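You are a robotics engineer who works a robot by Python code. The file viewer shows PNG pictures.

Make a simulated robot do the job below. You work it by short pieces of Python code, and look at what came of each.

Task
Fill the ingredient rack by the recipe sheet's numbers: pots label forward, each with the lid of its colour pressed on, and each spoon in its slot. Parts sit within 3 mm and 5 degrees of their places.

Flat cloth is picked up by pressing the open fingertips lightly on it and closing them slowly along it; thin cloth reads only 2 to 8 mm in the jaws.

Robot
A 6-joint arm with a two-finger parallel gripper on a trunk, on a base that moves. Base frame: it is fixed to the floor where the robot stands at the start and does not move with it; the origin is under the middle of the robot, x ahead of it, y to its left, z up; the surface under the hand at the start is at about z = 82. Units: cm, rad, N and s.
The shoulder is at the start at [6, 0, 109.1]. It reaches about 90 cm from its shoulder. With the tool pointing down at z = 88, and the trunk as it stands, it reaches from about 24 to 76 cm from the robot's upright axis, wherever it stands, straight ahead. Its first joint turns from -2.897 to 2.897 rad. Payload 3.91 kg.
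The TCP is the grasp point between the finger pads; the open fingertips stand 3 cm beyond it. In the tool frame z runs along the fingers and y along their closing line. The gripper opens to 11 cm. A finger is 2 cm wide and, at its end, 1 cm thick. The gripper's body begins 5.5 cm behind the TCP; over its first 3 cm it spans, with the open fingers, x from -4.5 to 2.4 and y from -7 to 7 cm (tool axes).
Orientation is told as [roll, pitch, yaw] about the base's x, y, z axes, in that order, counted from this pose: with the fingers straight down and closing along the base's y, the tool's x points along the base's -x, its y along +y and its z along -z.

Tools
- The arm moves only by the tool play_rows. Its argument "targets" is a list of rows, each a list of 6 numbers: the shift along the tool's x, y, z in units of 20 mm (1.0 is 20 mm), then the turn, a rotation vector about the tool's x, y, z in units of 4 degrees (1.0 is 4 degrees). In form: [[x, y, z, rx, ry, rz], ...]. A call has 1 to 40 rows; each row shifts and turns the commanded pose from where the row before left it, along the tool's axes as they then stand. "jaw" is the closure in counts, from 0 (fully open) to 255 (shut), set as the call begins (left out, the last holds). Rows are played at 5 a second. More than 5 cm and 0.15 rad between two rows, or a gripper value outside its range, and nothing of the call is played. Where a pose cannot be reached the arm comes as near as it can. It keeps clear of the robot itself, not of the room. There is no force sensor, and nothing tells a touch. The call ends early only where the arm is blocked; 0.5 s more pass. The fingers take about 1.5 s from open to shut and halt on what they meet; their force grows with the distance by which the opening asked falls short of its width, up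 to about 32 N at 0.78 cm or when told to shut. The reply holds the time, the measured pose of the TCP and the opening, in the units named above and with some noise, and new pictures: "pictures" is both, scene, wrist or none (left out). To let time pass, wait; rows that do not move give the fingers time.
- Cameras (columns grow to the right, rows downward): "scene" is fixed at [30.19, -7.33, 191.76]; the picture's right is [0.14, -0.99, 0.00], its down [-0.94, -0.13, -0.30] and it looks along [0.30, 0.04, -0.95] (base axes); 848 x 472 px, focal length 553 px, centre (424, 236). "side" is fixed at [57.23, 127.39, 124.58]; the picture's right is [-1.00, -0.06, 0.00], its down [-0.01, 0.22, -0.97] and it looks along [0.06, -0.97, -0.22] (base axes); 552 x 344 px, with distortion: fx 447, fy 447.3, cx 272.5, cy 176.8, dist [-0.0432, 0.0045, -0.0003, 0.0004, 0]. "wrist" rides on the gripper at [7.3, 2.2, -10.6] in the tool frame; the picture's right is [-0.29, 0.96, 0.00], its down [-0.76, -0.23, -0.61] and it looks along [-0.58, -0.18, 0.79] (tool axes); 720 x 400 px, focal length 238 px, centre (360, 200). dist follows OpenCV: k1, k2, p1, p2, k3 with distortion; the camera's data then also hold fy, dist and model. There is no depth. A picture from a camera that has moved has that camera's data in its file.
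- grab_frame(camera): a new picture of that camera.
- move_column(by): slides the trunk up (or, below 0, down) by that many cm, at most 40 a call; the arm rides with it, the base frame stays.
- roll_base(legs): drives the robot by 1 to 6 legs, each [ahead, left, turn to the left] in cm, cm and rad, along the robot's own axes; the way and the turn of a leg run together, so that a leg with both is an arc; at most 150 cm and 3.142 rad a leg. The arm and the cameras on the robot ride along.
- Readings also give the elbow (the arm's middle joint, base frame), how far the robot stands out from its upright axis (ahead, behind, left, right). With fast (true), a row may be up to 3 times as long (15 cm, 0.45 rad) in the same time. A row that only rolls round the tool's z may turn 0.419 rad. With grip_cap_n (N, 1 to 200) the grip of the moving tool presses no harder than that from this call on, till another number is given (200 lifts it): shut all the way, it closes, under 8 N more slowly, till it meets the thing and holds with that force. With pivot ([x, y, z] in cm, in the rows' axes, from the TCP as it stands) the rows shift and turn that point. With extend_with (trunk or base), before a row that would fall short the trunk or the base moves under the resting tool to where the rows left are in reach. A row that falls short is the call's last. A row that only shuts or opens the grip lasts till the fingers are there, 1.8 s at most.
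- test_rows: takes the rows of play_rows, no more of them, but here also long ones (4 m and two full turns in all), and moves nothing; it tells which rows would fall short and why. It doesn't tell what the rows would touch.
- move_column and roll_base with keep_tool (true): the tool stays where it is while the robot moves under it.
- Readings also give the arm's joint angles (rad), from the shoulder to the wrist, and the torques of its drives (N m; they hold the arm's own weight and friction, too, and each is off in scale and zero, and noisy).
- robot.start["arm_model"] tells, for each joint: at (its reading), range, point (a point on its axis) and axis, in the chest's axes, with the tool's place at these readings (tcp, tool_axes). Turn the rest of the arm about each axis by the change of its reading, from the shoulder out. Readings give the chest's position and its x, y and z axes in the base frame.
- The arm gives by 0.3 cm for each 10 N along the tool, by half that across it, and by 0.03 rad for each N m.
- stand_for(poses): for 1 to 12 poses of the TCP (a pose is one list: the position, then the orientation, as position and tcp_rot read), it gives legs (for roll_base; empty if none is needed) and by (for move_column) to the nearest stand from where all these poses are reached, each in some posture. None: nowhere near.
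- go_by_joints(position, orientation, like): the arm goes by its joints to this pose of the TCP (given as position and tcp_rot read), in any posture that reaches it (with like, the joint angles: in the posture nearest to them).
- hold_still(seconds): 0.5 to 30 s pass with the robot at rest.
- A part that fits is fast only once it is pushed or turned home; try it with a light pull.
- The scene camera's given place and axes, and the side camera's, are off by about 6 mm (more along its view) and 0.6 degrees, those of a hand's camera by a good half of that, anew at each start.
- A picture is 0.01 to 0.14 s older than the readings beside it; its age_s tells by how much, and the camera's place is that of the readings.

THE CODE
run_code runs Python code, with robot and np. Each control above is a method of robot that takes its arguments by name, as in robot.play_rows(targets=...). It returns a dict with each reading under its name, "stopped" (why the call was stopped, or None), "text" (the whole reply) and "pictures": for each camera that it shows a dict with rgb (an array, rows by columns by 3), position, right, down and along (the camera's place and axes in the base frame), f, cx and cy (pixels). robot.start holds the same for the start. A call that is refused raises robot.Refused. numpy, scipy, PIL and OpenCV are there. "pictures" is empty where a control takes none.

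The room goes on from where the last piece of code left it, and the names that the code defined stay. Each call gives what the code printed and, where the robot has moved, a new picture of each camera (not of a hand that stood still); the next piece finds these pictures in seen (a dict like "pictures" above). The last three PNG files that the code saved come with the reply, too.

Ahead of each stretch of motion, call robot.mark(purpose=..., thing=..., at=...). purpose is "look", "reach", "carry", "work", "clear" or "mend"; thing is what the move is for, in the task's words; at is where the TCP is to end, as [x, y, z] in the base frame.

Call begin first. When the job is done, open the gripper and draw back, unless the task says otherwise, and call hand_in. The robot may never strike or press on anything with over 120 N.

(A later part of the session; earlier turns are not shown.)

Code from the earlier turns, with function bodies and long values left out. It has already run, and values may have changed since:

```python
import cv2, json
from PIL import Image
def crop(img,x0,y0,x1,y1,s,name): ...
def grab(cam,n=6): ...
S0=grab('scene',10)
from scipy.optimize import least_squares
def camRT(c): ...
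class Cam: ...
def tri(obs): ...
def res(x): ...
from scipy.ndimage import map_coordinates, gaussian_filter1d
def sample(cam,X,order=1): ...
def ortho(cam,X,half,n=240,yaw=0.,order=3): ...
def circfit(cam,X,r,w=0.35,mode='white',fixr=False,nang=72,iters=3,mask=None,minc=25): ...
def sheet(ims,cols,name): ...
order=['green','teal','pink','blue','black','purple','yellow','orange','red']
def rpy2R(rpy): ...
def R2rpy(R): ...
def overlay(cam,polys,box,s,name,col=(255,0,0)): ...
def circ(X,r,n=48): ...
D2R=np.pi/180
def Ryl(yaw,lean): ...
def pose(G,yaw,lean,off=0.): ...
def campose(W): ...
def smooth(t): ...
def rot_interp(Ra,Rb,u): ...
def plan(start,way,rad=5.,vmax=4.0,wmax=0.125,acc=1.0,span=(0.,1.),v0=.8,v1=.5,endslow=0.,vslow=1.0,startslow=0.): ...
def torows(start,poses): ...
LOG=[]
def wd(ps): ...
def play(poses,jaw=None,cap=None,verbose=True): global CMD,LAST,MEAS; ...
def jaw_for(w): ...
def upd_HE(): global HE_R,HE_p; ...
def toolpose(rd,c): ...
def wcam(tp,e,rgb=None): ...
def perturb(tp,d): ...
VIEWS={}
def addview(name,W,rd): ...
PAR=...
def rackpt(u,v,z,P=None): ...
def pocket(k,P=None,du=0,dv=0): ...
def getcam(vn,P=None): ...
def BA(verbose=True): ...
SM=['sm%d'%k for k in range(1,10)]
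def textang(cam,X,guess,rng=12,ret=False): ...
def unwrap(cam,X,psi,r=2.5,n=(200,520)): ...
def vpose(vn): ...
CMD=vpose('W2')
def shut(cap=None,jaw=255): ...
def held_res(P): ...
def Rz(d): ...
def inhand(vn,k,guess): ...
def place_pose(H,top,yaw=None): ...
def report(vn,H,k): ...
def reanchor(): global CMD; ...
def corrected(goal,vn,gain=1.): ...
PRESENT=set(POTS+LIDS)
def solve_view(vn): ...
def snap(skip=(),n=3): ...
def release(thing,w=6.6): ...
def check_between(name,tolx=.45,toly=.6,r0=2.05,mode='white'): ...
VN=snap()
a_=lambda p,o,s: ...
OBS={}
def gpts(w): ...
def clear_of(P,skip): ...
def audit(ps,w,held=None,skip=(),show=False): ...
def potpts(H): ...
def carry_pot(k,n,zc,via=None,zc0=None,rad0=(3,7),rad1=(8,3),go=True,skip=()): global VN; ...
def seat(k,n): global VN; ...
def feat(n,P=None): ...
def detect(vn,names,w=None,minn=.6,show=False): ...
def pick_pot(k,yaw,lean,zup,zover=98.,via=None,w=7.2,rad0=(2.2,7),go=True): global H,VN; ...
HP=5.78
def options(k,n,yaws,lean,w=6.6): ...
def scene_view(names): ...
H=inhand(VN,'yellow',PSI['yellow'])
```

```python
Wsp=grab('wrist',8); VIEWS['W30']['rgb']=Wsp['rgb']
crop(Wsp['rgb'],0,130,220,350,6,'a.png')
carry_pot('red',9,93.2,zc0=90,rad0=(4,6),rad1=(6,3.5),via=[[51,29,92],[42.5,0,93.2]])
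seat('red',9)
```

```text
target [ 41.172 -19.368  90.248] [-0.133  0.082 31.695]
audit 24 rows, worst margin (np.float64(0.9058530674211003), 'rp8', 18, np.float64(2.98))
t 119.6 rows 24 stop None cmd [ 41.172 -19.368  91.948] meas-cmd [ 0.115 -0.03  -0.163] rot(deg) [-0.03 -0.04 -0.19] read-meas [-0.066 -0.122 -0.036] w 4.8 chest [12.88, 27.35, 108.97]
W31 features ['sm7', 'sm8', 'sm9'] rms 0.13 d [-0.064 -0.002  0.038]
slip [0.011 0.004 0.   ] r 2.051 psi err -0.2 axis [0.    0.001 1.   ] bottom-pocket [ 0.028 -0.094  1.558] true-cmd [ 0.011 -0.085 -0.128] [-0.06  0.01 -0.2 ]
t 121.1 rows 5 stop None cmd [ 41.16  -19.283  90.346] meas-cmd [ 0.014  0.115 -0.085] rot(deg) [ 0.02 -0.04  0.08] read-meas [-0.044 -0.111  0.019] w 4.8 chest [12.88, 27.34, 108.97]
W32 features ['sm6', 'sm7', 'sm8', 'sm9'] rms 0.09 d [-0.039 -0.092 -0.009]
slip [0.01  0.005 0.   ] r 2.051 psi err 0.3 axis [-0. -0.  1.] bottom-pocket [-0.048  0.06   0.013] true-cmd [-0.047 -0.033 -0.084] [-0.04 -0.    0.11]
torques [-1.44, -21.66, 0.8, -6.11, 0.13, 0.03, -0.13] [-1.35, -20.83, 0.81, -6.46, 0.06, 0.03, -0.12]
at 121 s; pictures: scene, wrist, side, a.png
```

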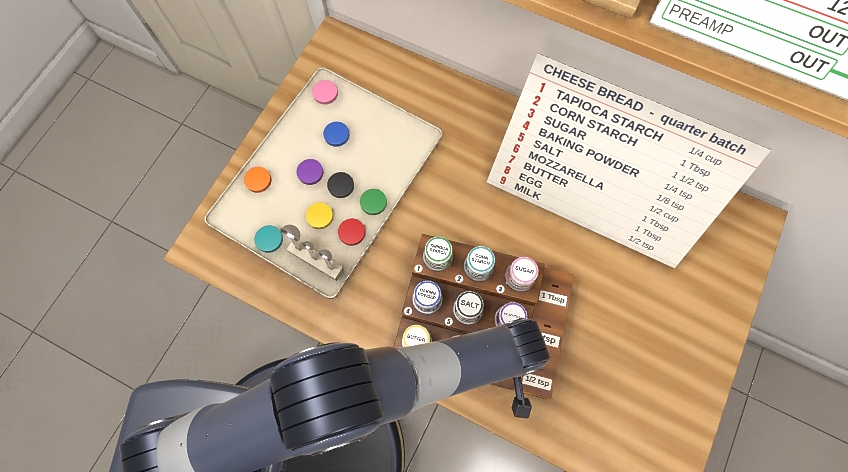

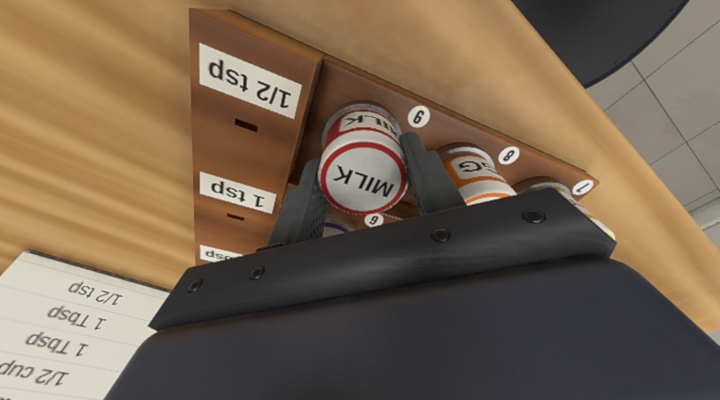

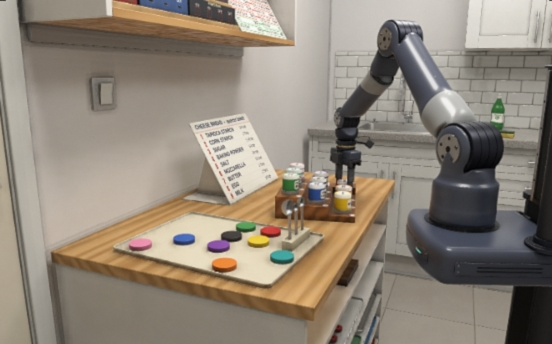

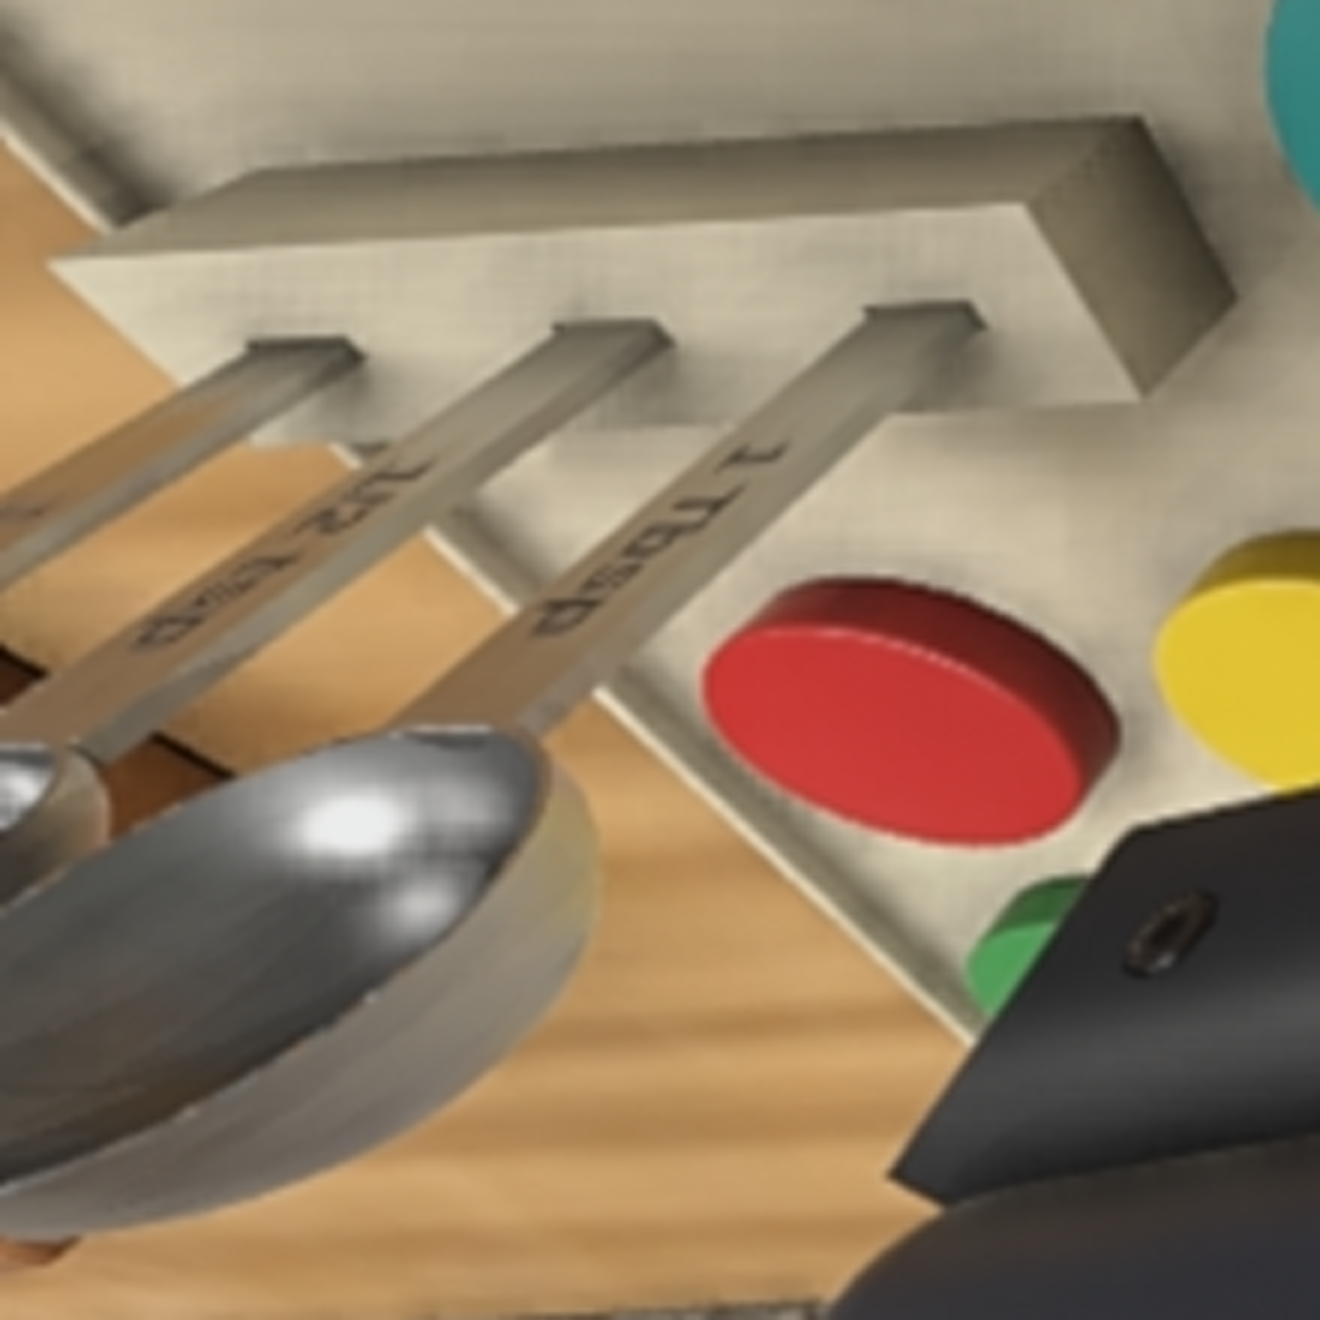

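```python
from scipy.spatial import ConvexHull
def lidrings(r=2.8,h=1.05,fl=.12):
    a=np.linspace(0,2*np.pi,120,endpoint=False); C=np.stack([np.cos(a),np.sin(a),0*a],1)
    return np.r_[C*(r-fl),C*(r-fl*.29)-[0,0,fl*.29],C*r-[0,0,fl],C*r-[0,0,h]]
def sil_edges(cam,P3,w=3.5,n=110,mask=None):
    uv=cam.proj(P3); hv=ConvexHull(uv).vertices; Q=uv[hv]; Qc=np.r_[Q,Q[:1]]; s=np.r_[0,np.cumsum(np.linalg.norm(np.diff(Qc,axis=0),axis=1))]
    ss=(np.arange(n)+.5)/n*s[-1]; i=np.searchsorted(s,ss)-1; fr=((ss-s[i])/(s[i+1]-s[i]))[:,None]
    hc=np.r_[hv,hv[:1]]; X=P3[hc[i]]*(1-fr)+P3[hc[i+1]]*fr; U=cam.proj(X); T=Qc[i+1]-Qc[i]; T/=np.linalg.norm(T,axis=1)[:,None]; N=np.stack([T[:,1],-T[:,0]],1)
    N*=np.sign(((U-Q.mean(0))*N).sum(1))[:,None]
    t=np.linspace(-w,w,29); S=U[:,None]+N[:,None]*t[None,:,None]; img=cam.rgb.astype(np.float32)
    I=np.stack([map_coordinates(img[...,k],[S[...,1]-.5,S[...,0]-.5],order=1,mode='nearest') for k in range(3)],-1)
    G=np.linalg.norm(gaussian_filter1d(I,1.5,axis=1,order=1,mode='nearest'),axis=-1)/(t[1]-t[0]); k=G.argmax(1); gm=G.max(1)
    wt=np.clip(G-.6*gm[:,None],0,None)*(np.abs(np.arange(29)[None]-k[:,None])<7); e=(wt*t).sum(1)/(wt.sum(1)+1e-9)
    Hh,Wd=img.shape[:2]; ok=(gm>12)&(k>1)&(k<27)&(U[:,0]>4)&(U[:,0]<Wd-4)&(U[:,1]>4)&(U[:,1]<Hh-4)
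    if mask is not None: ok&=mask(U+N*3)
    return (hc[i][ok],hc[i+1][ok],fr[ok]),(U+N*e[:,None])[ok],N[ok],ok.mean()
LR=[2.8,1.05,.12]
def lidfit(cam,X,free='xy',mask=None,R=np.eye(3),w0=4.):
    p=np.r_[X,LR[0],LR[1]].astype(float); idx=[dict(x=0,y=1,z=2,r=3,h=4)[c] for c in free]
    mk=lambda p:lidrings(p[3],p[4],LR[2])@R.T+p[:3]
    for it in range(4):
        (i0,i1,fr),E,N,frac=sil_edges(cam,mk(p),w0 if it<2 else 2.5,mask=mask)
        if frac<.3: return None
        def f(q):
            pp=p.copy(); pp[idx]=q; P3=mk(pp); return ((cam.proj(P3[i0]*(1-fr)+P3[i1]*fr)-E)*N).sum(1)
        so=least_squares(f,p[idx],loss='cauchy',f_scale=.3); p[idx]=so.x
    inl=np.abs(so.fun)<.7
    return dict(X=p[:3],r=p[3],h=p[4],n=round(inl.mean()*frac,2),rms=round(float(np.sqrt(np.mean(so.fun[inl]**2))),2),uv=cam.proj(p[:3]))
scene_view(sorted(PRESENT)+SM); sd=BA(False); print(PAR['EW'],PAR['zp'],PAR['zl'],PAR['hp'])
for vn,n in [('W30','lidteal'),('W30','lidred'),('W3','lidblue'),('W7','lidblue'),('W20','lidpink'),('W24','lidblack2'),('W24','lidteal'),('W8','lidgreen'),('W8','lidblack2'),('W27','lidgreen'),('W14','lidorange')]:
    o=lidfit(getcam(vn),feat(n),'xyrh'); o2=lidfit(getcam(vn),feat(n)); print(vn,n,(o['X']-feat(n)).round(2),round(o['r'],3),round(o['h'],2),o['n'],o['rms'],'|',(o2['X']-feat(n)).round(2),o2['n'],o2['rms'])
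```

```text
[-0.266  0.362  0.372 -0.002 -0.001 -0.004] [88.195] [83.504] [5.773]
W30 lidteal [ 0.03 -0.02  0.  ] 2.816 1.16 0.94 0.14 | [ 0.01 -0.02  0.  ] 0.83 0.38
W30 lidred [ 0.05 -0.09  0.  ] 2.796 1.16 1.0 0.1 | [0.02 0.03 0.  ] 0.92 0.35
W3 lidblue [ 0.03 -0.03  0.  ] 2.816 1.17 0.95 0.14 | [-0.01  0.02  0.  ] 0.61 0.29
W7 lidblue [0.04 0.02 0.  ] 2.819 1.15 0.97 0.15 | [-0.    0.01  0.  ] 0.84 0.4
W20 lidpink [0.12 0.05 0.  ] 2.813 1.21 0.95 0.23 | [-0.04 -0.06  0.  ] 0.58 0.26
W24 lidblack2 [ 0.04 -0.01  0.  ] 2.813 1.15 1.0 0.15 | [-0.01  0.02  0.  ] 0.72 0.34
W24 lidteal [-0.01  0.02  0.  ] 2.829 1.13 0.73 0.15 | [-0.02  0.05  0.  ] 0.49 0.28
W8 lidgreen [ 0.01 -0.04  0.  ] 2.827 1.14 0.95 0.16 | [-0.02 -0.04  0.  ] 0.56 0.3
W8 lidblack2 [ 0.   -0.03  0.  ] 2.818 1.05 0.82 0.12 | [-0.01 -0.02  0.  ] 0.83 0.34
W27 lidgreen [0.04 0.01 0.  ] 2.83 1.17 0.65 0.13 | [ 0.02 -0.01  0.  ] 0.43 0.26
W14 lidorange [-0.01 -0.04  0.  ] 2.788 0.08 0.61 0.2 | [-0.02 -0.04  0.  ] 0.44 0.24
at 121 s; pictures: none, as the robot has not moved
```

```python
LR=[2.815,1.15,.12]; HL=1.1; TIP=2.8
LN={k:'lid'+k for k in order}; LN['black']='lidblack2'
for k in order: OBS['lid'+k]=(*PAR[LN[k]],2.8,PAR['zl'][0])
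def lid_c(lean):
    t=abs(lean)*D2R; sg=1 if lean>=0 else -1
    d=.93*np.sin(t)+TIP*np.cos(t)+.2-HL; h=.93*np.cos(t)-TIP*np.sin(t)-(.93-.48*abs(lean)/25)
    return np.array([sg*(d*np.sin(t)+h*np.cos(t)),0,d*np.cos(t)-h*np.sin(t)])
def lid_pose(top,yaw,lean):
    R=Ryl(yaw,lean); return np.array(top)-R@lid_c(lean),R
for n in range(1,10): OBS['rp%d'%n]=(*pocket(n)[:2],2.8,pocket(n)[2]+HP+.3)
def lid_options(k,yaws,lean,w=6.8):
    n=order.index(k)+1; out=[]
    for y in yaws:
        g=lid_pose(feat(LN[k]),y,lean); t=lid_pose(pocket(n)+[0,0,HP+.25],y,lean); P0=gpts(w)
        gone=['lid'+q for q in order[:n]]
        a=min(clear_of(P0@g[1].T+g[0]+[0,0,h],gone) for h in (0,1,2,3)); b=min(clear_of(gpts(6.5)@t[1].T+t[0]+[0,0,h],['rp%d'%n]) for h in (0,1,2,3))
        out.append('%d: %.1f %s/%.1f'%(y,a[0],a[1],b[0]))
    print(k,'lean',lean,'reach',round(wd(g),1),' | '.join(out))
Y=[-70,-55,-40,-25,-7,15,35,55]
for k,l in [('green',0),('teal',0),('teal',-10),('pink',27),('blue',6),('black',0),('purple',0),('yellow',0),('orange',0),('red',0)]: lid_options(k,Y,l)
print(lid_c(0),lid_c(27),PAR['zp']-PAR['hp'])
```

```text
green lean 0 reach 55.1 -70: 2.0 lidred/1.9 | -55: 1.4 lidblack/2.3 | -40: 0.8 lidblack/1.4 | -25: 0.9 lidblack/0.9 | -7: 0.8 lidblack/0.9 | 15: 1.5 lidblack/0.9 | 35: 1.0 lidred/1.9 | 55: 0.6 lidred/1.9
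teal lean 0 reach 41.4 -70: -0.0 spT/1.9 | -55: -1.1 spT/2.3 | -40: -1.5 spT/1.4 | -25: -1.7 spT/0.9 | -7: -1.7 spT/0.9 | 15: -1.9 spT/0.9 | 35: 0.3 spT/1.9 | 55: 1.2 spT/1.9
teal lean -10 reach 43.9 -70: -1.1 spT/2.1 | -55: -1.7 spT/2.1 | -40: -1.6 spT/1.2 | -25: -1.6 spT/0.8 | -7: -1.7 spT/0.9 | 15: -0.6 spT/0.8 | 35: 1.6 spT/1.7 | 55: 2.0 spT/2.1
pink lean 27 reach 72.0 -70: 3.4 lidblue/2.1 | -55: 2.9 lidblue/1.8 | -40: 2.9 lidblue/1.0 | -25: 3.6 lidblue/0.9 | -7: 4.9 lidblue/1.0 | 15: 6.3 lidblue/0.8 | 35: 6.2 lidblue/1.6 | 55: 4.9 lidblue/2.2
blue lean 6 reach 66.2 -70: 3.7 lidpurple/0.5 | -55: 4.3 lidblack/1.6 | -40: 4.8 lidblack/1.3 | -25: 5.9 lidblack/0.8 | -7: 6.2 lidpurple/0.9 | 15: 4.5 lidpurple/0.9 | 35: 3.1 lidpurple/1.9 | 55: 2.6 lidpurple/0.5
black lean 0 reach 56.0 -70: 2.0 lidyellow/0.4 | -55: 1.0 lidpurple/1.5 | -40: 0.3 lidpurple/1.4 | -25: 0.1 lidpurple/0.9 | -7: 0.1 lidpurple/0.9 | 15: 0.7 lidpurple/0.9 | 35: 1.3 lidyellow/1.9 | 55: 0.8 lidyellow/0.4
purple lean 0 reach 57.3 -70: 2.7 lidyellow/0.4 | -55: 2.6 lidyellow/1.5 | -40: 2.9 lidyellow/1.4 | -25: 3.8 lidyellow/0.9 | -7: 3.5 lidorange/0.9 | 15: 3.4 lidorange/0.9 | 35: 3.4 lidorange/1.9 | 55: 4.2 lidorange/0.4
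yellow lean 0 reach 48.2 -70: -0.2 spT/0.4 | -55: 0.7 sph/1.5 | -40: 0.5 lidred/1.4 | -25: 0.1 spT/0.9 | -7: 0.1 spT/0.9 | 15: 0.1 spT/0.9 | 35: 0.1 spT/1.9 | 55: -2.1 spT/0.4
orange lean 0 reach 54.5 -70: 8.2 spT/0.4 | -55: 9.1 spT/1.5 | -40: 9.2 spT/1.4 | -25: 8.9 spT/0.9 | -7: 9.7 spT/0.9 | 15: 8.2 spT/0.9 | 35: 6.0 spT/1.9 | 55: 5.4 spT/0.4
red lean 0 reach 47.2 -70: 0.1 spT/0.4 | -55: 0.1 spT/1.5 | -40: 0.1 spT/1.4 | -25: 0.1 spT/0.9 | -7: 1.3 spt/0.9 | 15: 0.9 spT/0.9 | 35: 0.1 sph/1.9 | 55: -0.8 spt/0.4
[0.  0.  1.9] [0.155 0.    2.185] [82.422]
at 121 s; pictures: none, as the robot has not moved
```

```python
from matplotlib.path import Path as MPath
```

```text
Traceback (most recent call last):
  File "code46", line 2, in <module>
    from matplotlib.path import Path as MPath
ModuleNotFoundError: No module named 'matplotlib'
at 121 s; pictures: none, as the robot has not moved
```

```python
def grip_mask(w):
    ct=wcam((np.zeros(3),np.eye(3)),PAR['EW']); m=np.zeros((400,720),np.uint8)
    for s in (1,-1):
        for z0,z1,th,hx in ((TIP+.05,.3,1.0,1.0),(.6,-5.5,2.0,1.2)):
            P=np.array([[x,s*y,z] for x in (-hx,hx) for y in (w/2,w/2+th) for z in (z0,z1)]); cv2.fillConvexPoly(m,cv2.convexHull(ct.proj(P).astype(np.int32)),1)
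    cv2.fillPoly(m,[np.array([[186,263],[553,185],[620,240],[720,330],[720,400],[100,400],[147,325]])],1)
    return lambda uv:m[np.clip(uv[:,1].astype(int),0,399),np.clip(uv[:,0].astype(int),0,719)]==0
def lidpts(H):
    a=np.linspace(0,2*np.pi,16,endpoint=False); ring=np.stack([2.8*np.cos(a),2.8*np.sin(a),0*a],1)
    return np.r_[ring,ring-[0,0,HL]]@H['R'].T+H['c']
def pick_lid(k,yaw,lean,zup,zover=95.,via=None,w=6.7,rad0=(4,7),rad1=None,go=True,vert=4.):
    global H,VN
    g=lid_pose(feat(LN[k]),yaw,lean)
    way=[[*CMD[0][:2],zup]]+(via or [])+[[*g[0][:2],zover],g]
    ps=plan(CMD,way,rad=[rad0]+[7]*len(via or [])+[(rad1 or 9,zover-g[0][2]-vert)],span=('cm',4,vert+1),endslow=3.5,vslow=1.3)
    m=audit(ps,w,show=not go)
    if not go: return
    assert m>-0.05
    robot.mark(purpose="reach",thing=k+" lid",at=g[0].round(1).tolist())
    play(ps,jaw=jaw_for(w) if abs(w-LAST['gripper_width'])>.3 else None); reanchor()
    W=LAST['pictures']['wrist']; tp=toolpose(LAST,W); o=lidfit(wcam(tp,PAR['EW'],W['rgb']),feat(LN[k]),mask=grip_mask(w))
    d=tp[1].T@(o['X']-tp[0])-lid_c(lean); print('before closing',d,o['n']); assert abs(d[0])<.3 and abs(d[1])<.4 and abs(d[2])<.25 and o['n']>.3
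    shut(); LOG[-1]['free']=False
    PRESENT.discard(LN[k]); OBS.pop('lid'+k); VN=snap(); tp=vpose(VN); o=lidfit(getcam(VN),feat(LN[k]),mask=grip_mask(5.5))
    H=dict(c=tp[1].T@(o['X']-tp[0]),R=tp[1].T@Rz(yaw),yaw=yaw,lean=lean); print('lid in hand',H['c'],'nominal',lid_c(lean),o['n'],o['rms'])
pick_lid('green',-45,0,100.5,via=[[58,-2.5,101.3]],go=False)
```

```text
0 [ 41.2 -19.3  91.4] 0.49 rp9 need 0.0
1 [ 41.2 -19.3  93.5] 0.49 rp9 need 0.0
2 [ 41.2 -19.3  96.5] 1.24 rp9 need 0.0
3 [ 42.5 -17.9  99.7] 2.94 rp6 need 1.18
4 [ 45.3 -15.2 100.7] 4.4 rp6 need 2.31
5 [ 48.1 -12.4 100.8] 5.11 rp6 need 2.4
6 [ 50.9  -9.6 101. ] 4.12 rp2 need 2.38
7 [ 53.6  -6.9 101.1] 3.42 rp2 need 2.28
8 [ 56.2  -4.3 100.9] 2.87 rp1 need 2.22
9 [ 58.9  -1.7 100.4] 2.33 rp1 need 2.22
10 [61.6  0.9 99.5] 1.55 rp1 need 2.25
11 [64.3  3.5 98.2] 1.38 rp1 need 2.27
12 [67.   6.  96.7] 3.91 rp1 need 2.21
13 [69.2  8.  94.6] 6.56 rack need 1.78
14 [70.5  9.2 92.3] 5.81 lidgreen need 1.07
15 [70.9  9.7 90.2] 3.72 lidgreen need 0.64
16 [70.9  9.7 88.7] 2.23 lidgreen need 0.39
17 [70.9  9.7 87.4] 1.02 lidgreen need 0.23
18 [70.9  9.7 86.1] 0.55 lidgreen need 0.14
19 [70.9  9.7 85.4] 0.55 lidgreen need 0.08
audit 20 rows, worst margin (np.float64(-0.8851065527193152), 'rp1', 11, np.float64(1.38))
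at 121 s; pictures: none, as the robot has not moved
```

```python
release("milk pot",6.6)
PAR['rp9']=pocket(9)[:2].copy(); PRESENT.add('rp9')
pick_lid('green',-45,0,100.,zover=98,via=[[58,1.5,101.3]],w=6.6)
sv=scene_view(sorted(PRESENT)+SM); sd=BA(False)
def pots_report(vn):
    c=getcam(vn)
    for n in range(1,10):
        o=circfit(c,feat('rp%d'%n),2.04,.3)
        if o and o['n']>.8: print(n,order[n-1],(o['X']-pocket(n))[:2].round(2),'fit',(PAR['rp%d'%n]-pocket(n)[:2]).round(2),'psi err',round(textang(c,o['X'],-7)-PAR['rack'][2]/D2R,1))
pots_report(sv)
crop(VIEWS[VN]['rgb'],260,70,480,250,6,'a.png'); crop(VIEWS[sv]['rgb'],380,220,600,410,6,'b.png')
```

```text
t 121.6 rows 1 stop None cmd [ 41.16  -19.283  90.346] meas-cmd [ 0.032  0.16  -0.047] rot(deg) [ 0.04 -0.02  0.09] read-meas [-0.052 -0.117  0.021] w 6.58 chest [12.88, 27.35, 108.97]
audit 21 rows, worst margin (np.float64(0.40833991307824835), 'lidgreen', 19, np.float64(0.5))
t 126.1 rows 21 stop None cmd [70.947  9.689 85.404] meas-cmd [-0.008  0.084  0.683] rot(deg) [-0.53 -0.12 -0.11] read-meas [ 0.091 -0.003 -0.017] w 6.59 chest [12.84, 27.48, 109.05]
before closing [-0.021 -0.088  0.675] 0.95
Traceback (most recent call last):
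  File "code48", line 4, in <module>
    pick_lid('green',-45,0,100.,zover=98,via=[[58,1.5,101.3]],w=6.6)
    ~~~~~~~~^^^^^^^^^^^^^^^^^^^^^^^^^^^^^^^^^^^^^^^^^^^^^^^^^^^^^^^^
  File "code47", line 23, in pick_lid
    d=tp[1].T@(o['X']-tp[0])-lid_c(lean); print('before closing',d,o['n']); assert abs(d[0])<.3 and abs(d[1])<.4 and abs(d[2])<.25 and o['n']>.3
                                                                                   ^^^^^^^^^^^^^^^^^^^^^^^^^^^^^^^^^^^^^^^^^^^^^^^^^^^^^^^^^^^^^
AssertionError
at 126 s; pictures: scene, wrist, side
```

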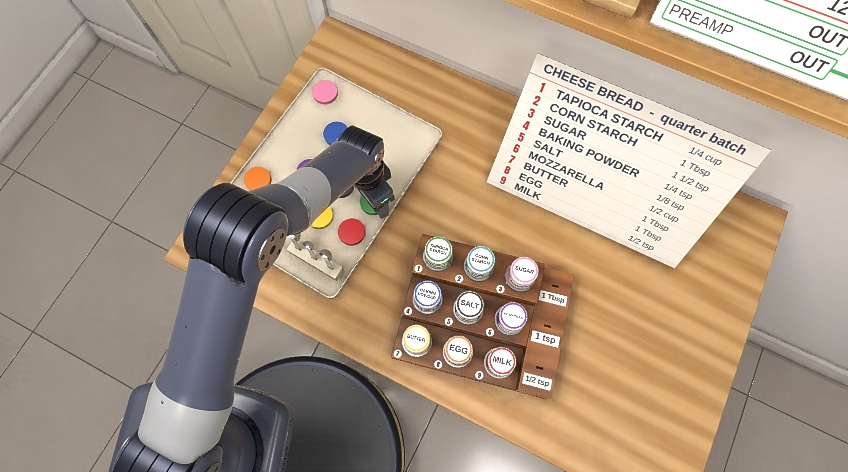

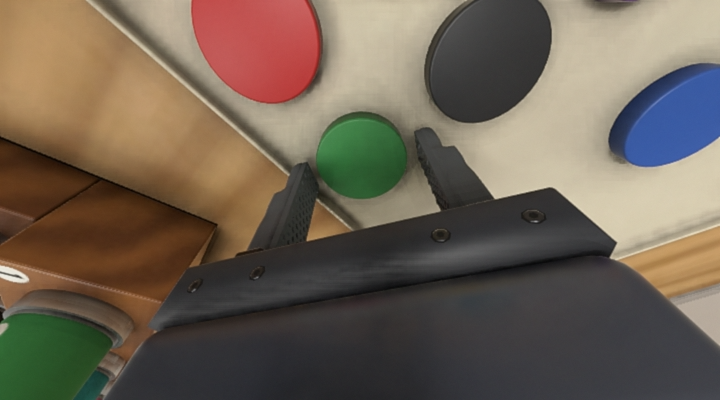

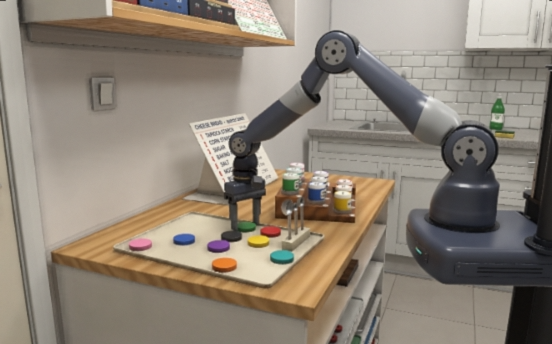

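```python
LOG[-1]['free']=False; reanchor(); print(LAST['joint torques'])
cS=getcam('S0'); ZF=PAR['zp'][0]-PAR['hp'][0]
Xc=np.array([75.5,21.,ZF+.85]); TY=-23.5*D2R
im=ortho(cS,Xc,25,1250,TY)
for t in range(-24,25,2):
    cv2.line(im,(625+25*t,615),(625+25*t,635),(255,0,0),1); cv2.line(im,(615,625+25*t),(635,625+25*t),(255,0,0),1)
Image.fromarray(im).save('a.png')
u=np.array([np.cos(TY),np.sin(TY),0]); l=np.array([-np.sin(TY),np.cos(TY),0])
S=grab('scene',4); cN=Cam(dict(S0,rgb=S['rgb']),PAR['ES'])
for c in (cS,cN):
  for nm,d,e,rg,offs in [('left',l,u,(14,20),(-17,-8,3,17)),('right',-l,u,(13,19),(-18,-12,10,18)),('back',u,l,(19,25),(-13,13)),('front',-u,l,(19,25),(-12,0,12))]:
    out=[]
    for of in offs:
        s=np.arange(*rg,.02); Pp=Xc+d*s[:,None,None]+e*(of+np.linspace(-1,1,15))[None,:,None]; v=sample(c,Pp).min(-1).mean(1); out.append(round(s[v.argmax()],2))
    print(nm,out)
for k in order: print(k,((feat(LN[k])-Xc)@u).round(2),((feat(LN[k])-Xc)@l).round(2))
crop(LAST['pictures']['wrist']['rgb'],220,70,480,250,5,'b.png')
```

```text
[-0.32, -16.02, 0.76, -4.43, 0.21, -0.27, -0.18]
left [np.float64(14.14), np.float64(16.14), np.float64(14.04), np.float64(14.52)]
right [np.float64(14.42), np.float64(14.3), np.float64(13.16), np.float64(13.04)]
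back [np.float64(19.52), np.float64(22.08)]
front [np.float64(21.52), np.float64(21.56), np.float64(19.0)]
left [np.float64(19.92), np.float64(16.14), np.float64(14.0), np.float64(14.5)]
right [np.float64(16.6), np.float64(14.02), np.float64(13.0), np.float64(14.42)]
back [np.float64(19.4), np.float64(20.78)]
front [np.float64(21.52), np.float64(22.3), np.float64(20.34)]
green 0.33 -12.19
teal -17.68 1.95
pink 17.04 11.49
blue 9.62 3.44
black 0.01 -4.11
purple -0.84 3.23
yellow -8.08 -4.19
orange -8.09 11.81
red -7.58 -11.91
at 126 s; pictures: a.png, b.png
```

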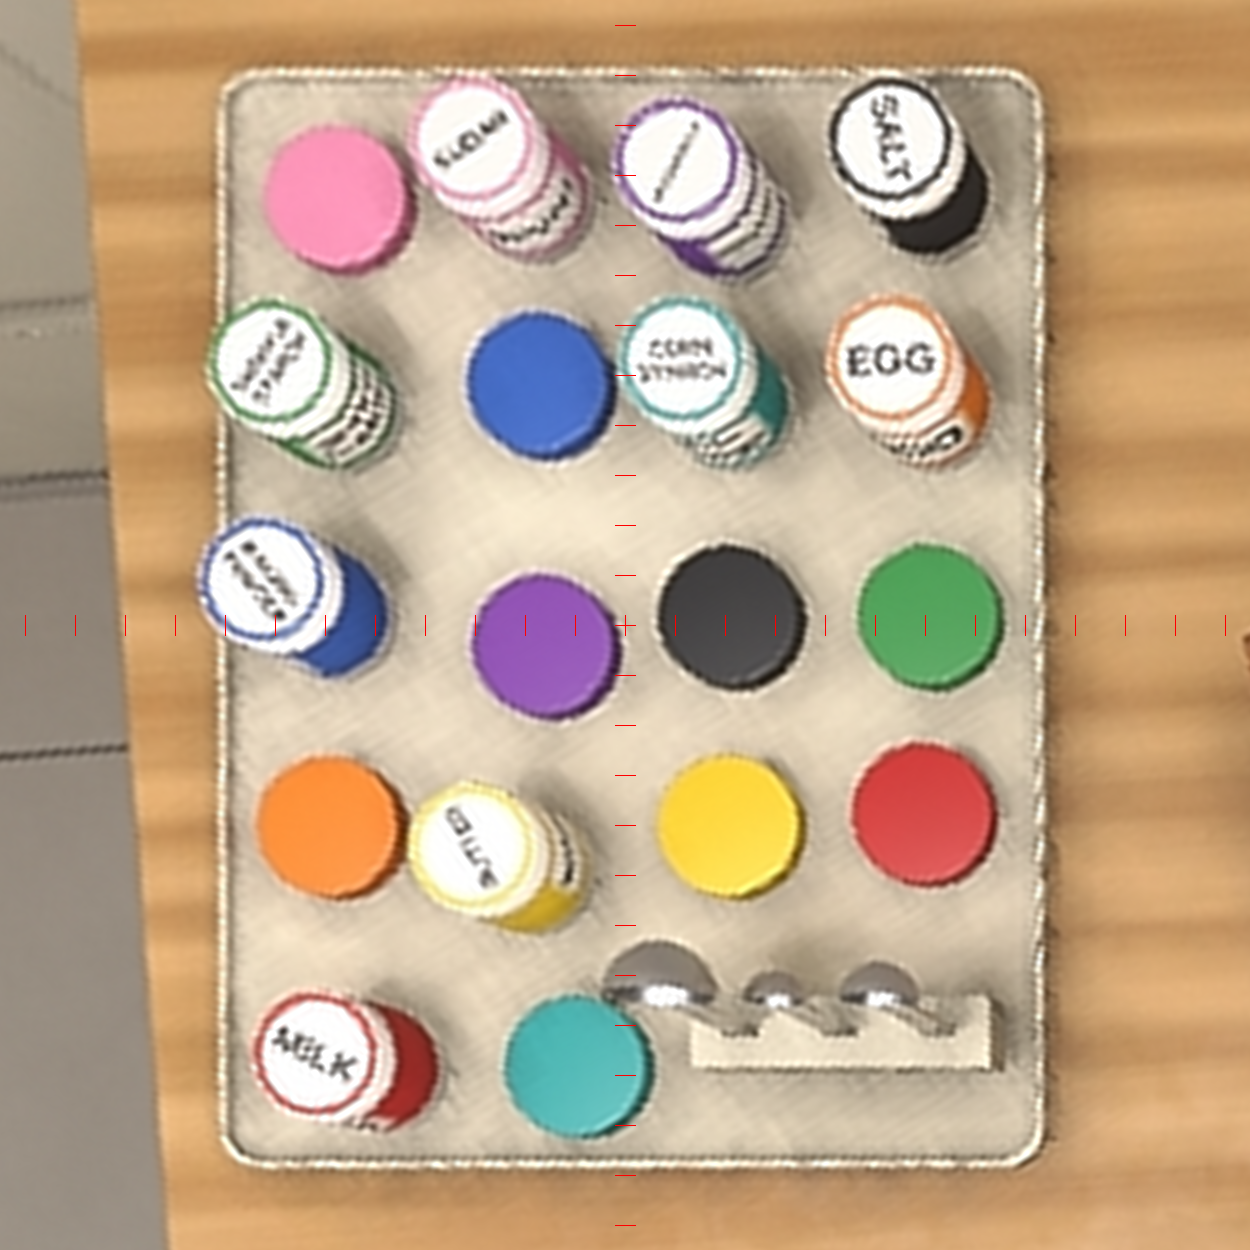

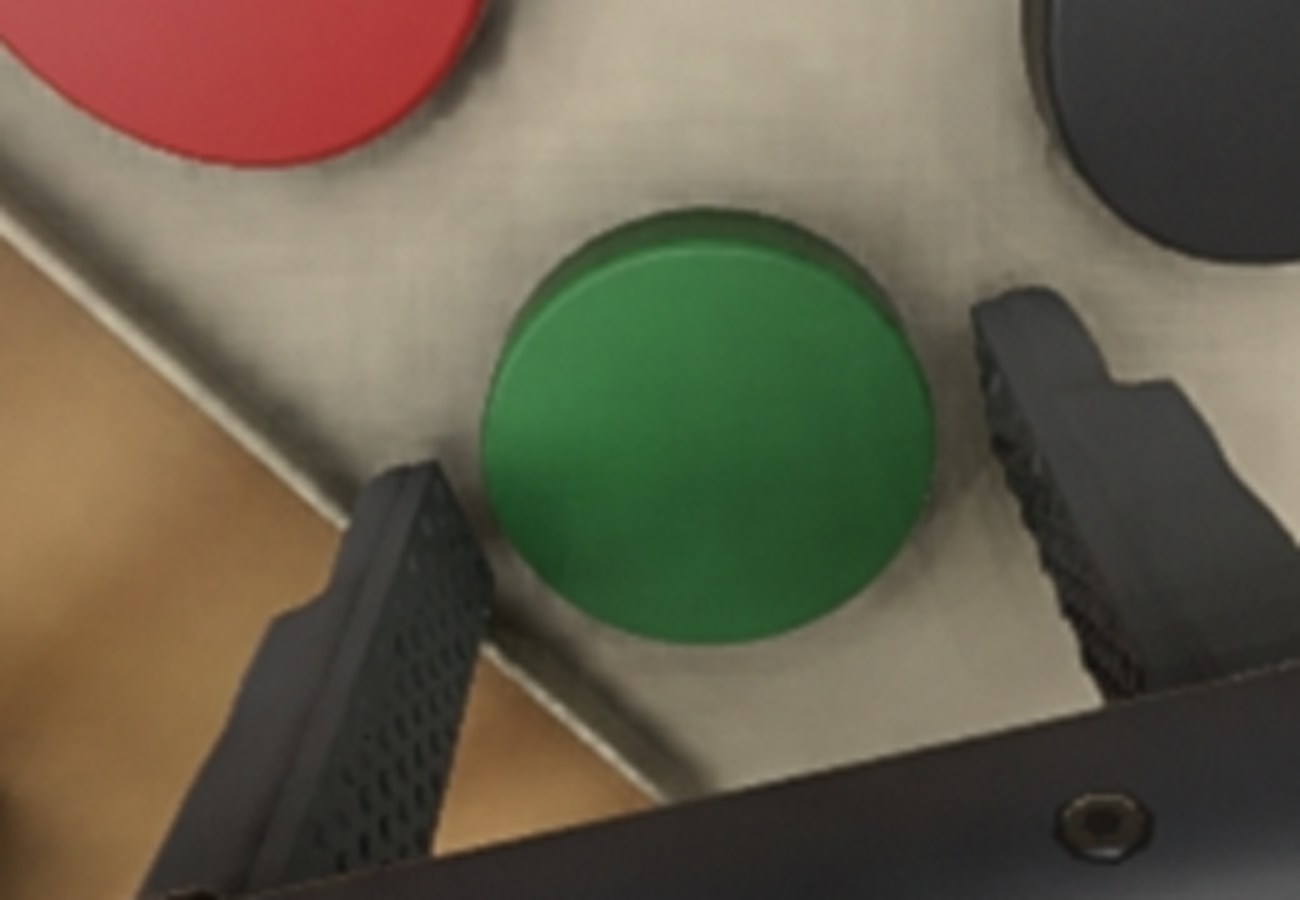

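```python
_clear0=clear_of
TU,TL,TC=u.copy(),l.copy(),Xc.copy()
def clear_of(P,skip):
    b=_clear0(P,skip); U=(P-TC)@TU; V=(P-TC)@TL; out=[b]
    for nm,(u0,u1,v0,v1,z) in [('rimR',(-21.9,22.4,-16.9,-16.3,ZF+.95)),('rimL',(-21.9,22.4,15.85,16.45,ZF+.95)),('rimB',(21.8,22.4,-16.9,16.45,ZF+.95)),('rimF',(-21.9,-21.25,-16.9,16.45,ZF+.95)),('holder',(-17.85,-14.75,-15.2,-3.1,84.75))]:
        if nm in skip: continue
        d=np.stack([np.maximum(u0-U,U-u1),np.maximum(v0-V,V-v1),P[:,2]-z],1); out.append(((np.linalg.norm(np.clip(d,0,None),axis=1)+np.minimum(d.max(1),0)).min(),nm))
    return min(out)
Y=[-85,-75,-65,-55,-40,-25,-7,15,25,35,45,55]
for k,ln in [('green',0),('teal',0),('teal',-10),('pink',27),('black',0),('yellow',0),('yellow',-10),('orange',0),('red',0),('red',-10)]: lid_options(k,Y,ln,6.6)
def grip_lid(k,yaw,lean,w=6.6):
    global H,VN
    W=LAST['pictures']['wrist']; tp=toolpose(LAST,W); o=lidfit(wcam(tp,PAR['EW'],W['rgb']),feat(LN[k]),mask=grip_mask(w))
    d=tp[1].T@(o['X']-tp[0])-lid_c(lean); print('before closing',d,o['n']); assert abs(d[0])<.3 and abs(d[1])<.4 and abs(d[2])<.25 and o['n']>.3
    shut(); LOG[-1]['free']=False
    PRESENT.discard(LN[k]); OBS.pop('lid'+k); VN=snap(); tp=vpose(VN); o=lidfit(getcam(VN),feat(LN[k]),mask=grip_mask(5.5))
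    H=dict(c=tp[1].T@(o['X']-tp[0]),R=tp[1].T@Rz(yaw),yaw=yaw,lean=lean); print('lid in hand',H['c'],'nominal',lid_c(lean),o['n'],o['rms'])
g=lid_pose(feat('lidgreen'),-73,0)
ps=[(g[0]+[0,0,h],Ryl(y,0)) for h,y in [(1.1,-45),(1.4,-49),(1.4,-57),(1.3,-65),(1.1,-71),(.6,-73),(.2,-73),(0,-73)]]
audit(ps,6.6,show=True)
robot.mark(purpose="mend",thing="green lid",at=g[0].round(1).tolist())
play(ps); grip_lid('green',-73,0)
sv=scene_view(sorted(PRESENT)+SM); sd=BA(False)
def pots_report(vn):
    c=getcam(vn)
    for n in range(1,10):
        o=circfit(c,feat('rp%d'%n),2.04,.3)
        if o and o['n']>.8: print(n,order[n-1],(o['X']-pocket(n))[:2].round(2),'fit',(PAR['rp%d'%n]-pocket(n)[:2]).round(2),'psi err',round(textang(c,o['X'],-7)-PAR['rack'][2]/D2R,1))
pots_report(sv)
crop(VIEWS[VN]['rgb'],260,70,480,250,6,'a.png'); crop(VIEWS[sv]['rgb'],380,220,600,410,6,'b.png')
```

```text
green lean 0 reach 55.1 -85: 1.1 lidred/1.8 | -75: 0.7 rimR/1.8 | -65: 0.2 rimR/2.0 | -55: -0.1 rimR/2.3 | -40: -0.3 rimR/1.4 | -25: -0.2 rimR/0.9 | -7: -0.3 rimR/0.9 | 15: 0.1 rimR/0.9 | 25: 0.5 rimR/1.3 | 35: 1.0 rimR/1.9 | 45: 0.8 lidred/2.2 | 55: 0.7 lidred/1.9
teal lean 0 reach 41.4 -85: -0.2 rimF/1.8 | -75: -0.2 rimF/1.8 | -65: -0.4 spT/2.0 | -55: -1.1 spT/2.3 | -40: -1.5 spT/1.4 | -25: -1.7 spT/0.9 | -7: -1.7 spT/0.9 | 15: -1.9 spT/0.9 | 25: -0.6 spT/1.3 | 35: -0.1 rimF/1.9 | 45: -0.2 rimF/2.2 | 55: -0.2 rimF/1.9
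teal lean -10 reach 43.9 -85: -0.7 spT/2.0 | -75: -1.0 spT/2.1 | -65: -1.6 spT/2.2 | -55: -1.7 spT/2.1 | -40: -1.6 spT/1.2 | -25: -1.6 spT/0.8 | -7: -1.7 spT/0.9 | 15: -0.6 spT/0.8 | 25: -0.2 rimF/1.2 | 35: -0.2 rimF/1.7 | 45: -0.2 rimF/2.4 | 55: -0.2 rimF/2.1
pink lean 27 reach 72.0 -85: 0.4 rimB/1.8 | -75: 0.6 rimB/2.0 | -65: 0.5 rimL/2.3 | -55: 0.2 rimL/1.8 | -40: 0.1 rimL/1.0 | -25: 0.0 rimL/0.9 | -7: 0.1 rimL/1.0 | 15: 0.2 rimL/0.8 | 25: 0.5 rimL/1.1 | 35: 0.4 rimB/1.6 | 45: 0.3 rimB/2.2 | 55: 0.3 rimB/2.2
black lean 0 reach 56.0 -85: 1.2 lidyellow/-0.1 | -75: 1.7 lidyellow/0.1 | -65: 1.7 lidpurple/0.7 | -55: 1.1 lidpurple/1.5 | -40: 0.3 lidpurple/1.4 | -25: 0.2 lidpurple/0.9 | -7: 0.2 lidpurple/0.9 | 15: 0.7 lidpurple/0.9 | 25: 1.3 lidpurple/1.3 | 35: 1.4 lidyellow/1.9 | 45: 1.0 lidyellow/1.2 | 55: 0.9 lidyellow/0.4
yellow lean 0 reach 48.2 -85: -2.0 spT/-0.1 | -75: -0.8 spT/0.1 | -65: 0.2 spT/0.7 | -55: 0.7 sph/1.5 | -40: 0.6 lidred/1.4 | -25: 0.1 spT/0.9 | -7: 0.1 spT/0.9 | 15: 0.1 spT/0.9 | 25: 0.1 spT/1.3 | 35: 0.1 spT/1.9 | 45: -0.9 spT/1.2 | 55: -2.1 spT/0.4
yellow lean -10 reach 50.0 -85: -0.7 spT/-0.1 | -75: 0.5 spT/-0.0 | -65: 1.0 sph/0.4 | -55: 1.2 lidred/1.0 | -40: 0.6 lidred/1.4 | -25: 0.6 lidred/0.9 | -7: 0.5 lidred/0.9 | 15: 1.0 lidred/0.8 | 25: 1.2 spT/1.2 | 35: 1.2 spT/1.6 | 45: 0.3 spT/0.8 | 55: -0.9 spT/0.3
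orange lean 0 reach 54.5 -85: 1.1 rimL/-0.1 | -75: 0.6 rimL/0.1 | -65: 0.2 rimL/0.7 | -55: -0.1 rimL/1.5 | -40: -0.2 rimL/1.4 | -25: -0.3 rimL/0.9 | -7: -0.2 rimL/0.9 | 15: 0.1 rimL/0.9 | 25: 0.4 rimL/1.3 | 35: 0.9 rimL/1.9 | 45: 1.5 rimL/1.2 | 55: 2.2 rimL/0.4
red lean 0 reach 47.2 -85: -0.8 spt/-0.1 | -75: 0.1 spt/0.1 | -65: 0.1 spT/0.7 | -55: 0.1 spT/1.5 | -40: -0.0 rimR/1.4 | -25: 0.1 rimR/0.9 | -7: -0.0 rimR/0.9 | 15: 0.4 rimR/0.9 | 25: 0.1 sph/1.3 | 35: 0.1 sph/1.9 | 45: 0.0 spt/1.2 | 55: -0.8 spt/0.4
red lean -10 reach 48.6 -85: 0.2 spt/-0.1 | -75: 1.0 rimR/-0.0 | -65: 0.6 rimR/0.4 | -55: 0.3 rimR/1.0 | -40: 0.0 rimR/1.2 | -25: 0.1 rimR/0.8 | -7: -0.1 rimR/0.9 | 15: 0.3 rimR/0.9 | 25: 0.7 rimR/1.3 | 35: 0.4 sph/1.6 | 45: 0.4 sph/0.8 | 55: -0.1 spT/0.3
0 [70.9  9.7 86.5] -0.25 rimR need 0.0
1 [70.9  9.7 86.8] 0.41 rimR need 0.0
2 [70.9  9.7 86.8] 0.58 lidgreen need 0.0
3 [70.9  9.7 86.7] 0.54 lidgreen need 0.0
4 [70.9  9.7 86.5] 0.5 lidgreen need 0.0
5 [70.9  9.7 86. ] 0.5 lidgreen need 0.0
6 [70.9  9.7 85.6] 0.5 lidgreen need 0.0
7 [70.9  9.7 85.4] 0.5 lidgreen need 0.0
audit 8 rows, worst margin (np.float64(-0.25530071918023434), 'rimR', 0, np.float64(-0.25))
t 128.6 rows 8 stop None cmd [70.947  9.689 85.404] meas-cmd [0.11  0.149 0.116] rot(deg) [-0.1  -0.1  -0.03] read-meas [-0.037 -0.138 -0.16 ] w 6.64 chest [12.95, 27.42, 109.17]
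before closing [-0.099 -0.082  0.036] 0.86
t 129.6 rows 1 stop None cmd [70.947  9.689 85.404] meas-cmd [-0.031  0.063  0.013] rot(deg) [-0.08  0.2  -0.07] read-meas [ 0.084 -0.063 -0.077] w 5.49 chest [12.95, 27.43, 109.16]
W34 features ['sm4', 'lidred'] rms 0.32 d [ 0.057  0.021 -0.008]
lid in hand [-0.106 -0.001  1.866] nominal [0.  0.  1.9] 0.69 0.15
1 green [-0.07 -0.02] fit [-0.07 -0.02] psi err -0.8
2 teal [0.06 0.01] fit [0.06 0.01] psi err 0.1
3 pink [ 0.04 -0.  ] fit [ 0.04 -0.  ] psi err 0.4
4 blue [-0.05 -0.  ] fit [-0.05  0.  ] psi err -0.7
5 black [0.02 0.06] fit [0.01 0.07] psi err -0.3
6 purple [-0.07 -0.01] fit [-0.07 -0.01] psi err 0.3
7 yellow [-0.    0.07] fit [-0.    0.07] psi err 1.1
8 orange [-0.01  0.09] fit [-0.01  0.09] psi err -0.7
9 red [-0.07  0.04] fit [-0.07  0.04] psi err 0.0
at 130 s; pictures: scene, wrist, side, a.png, b.png
```

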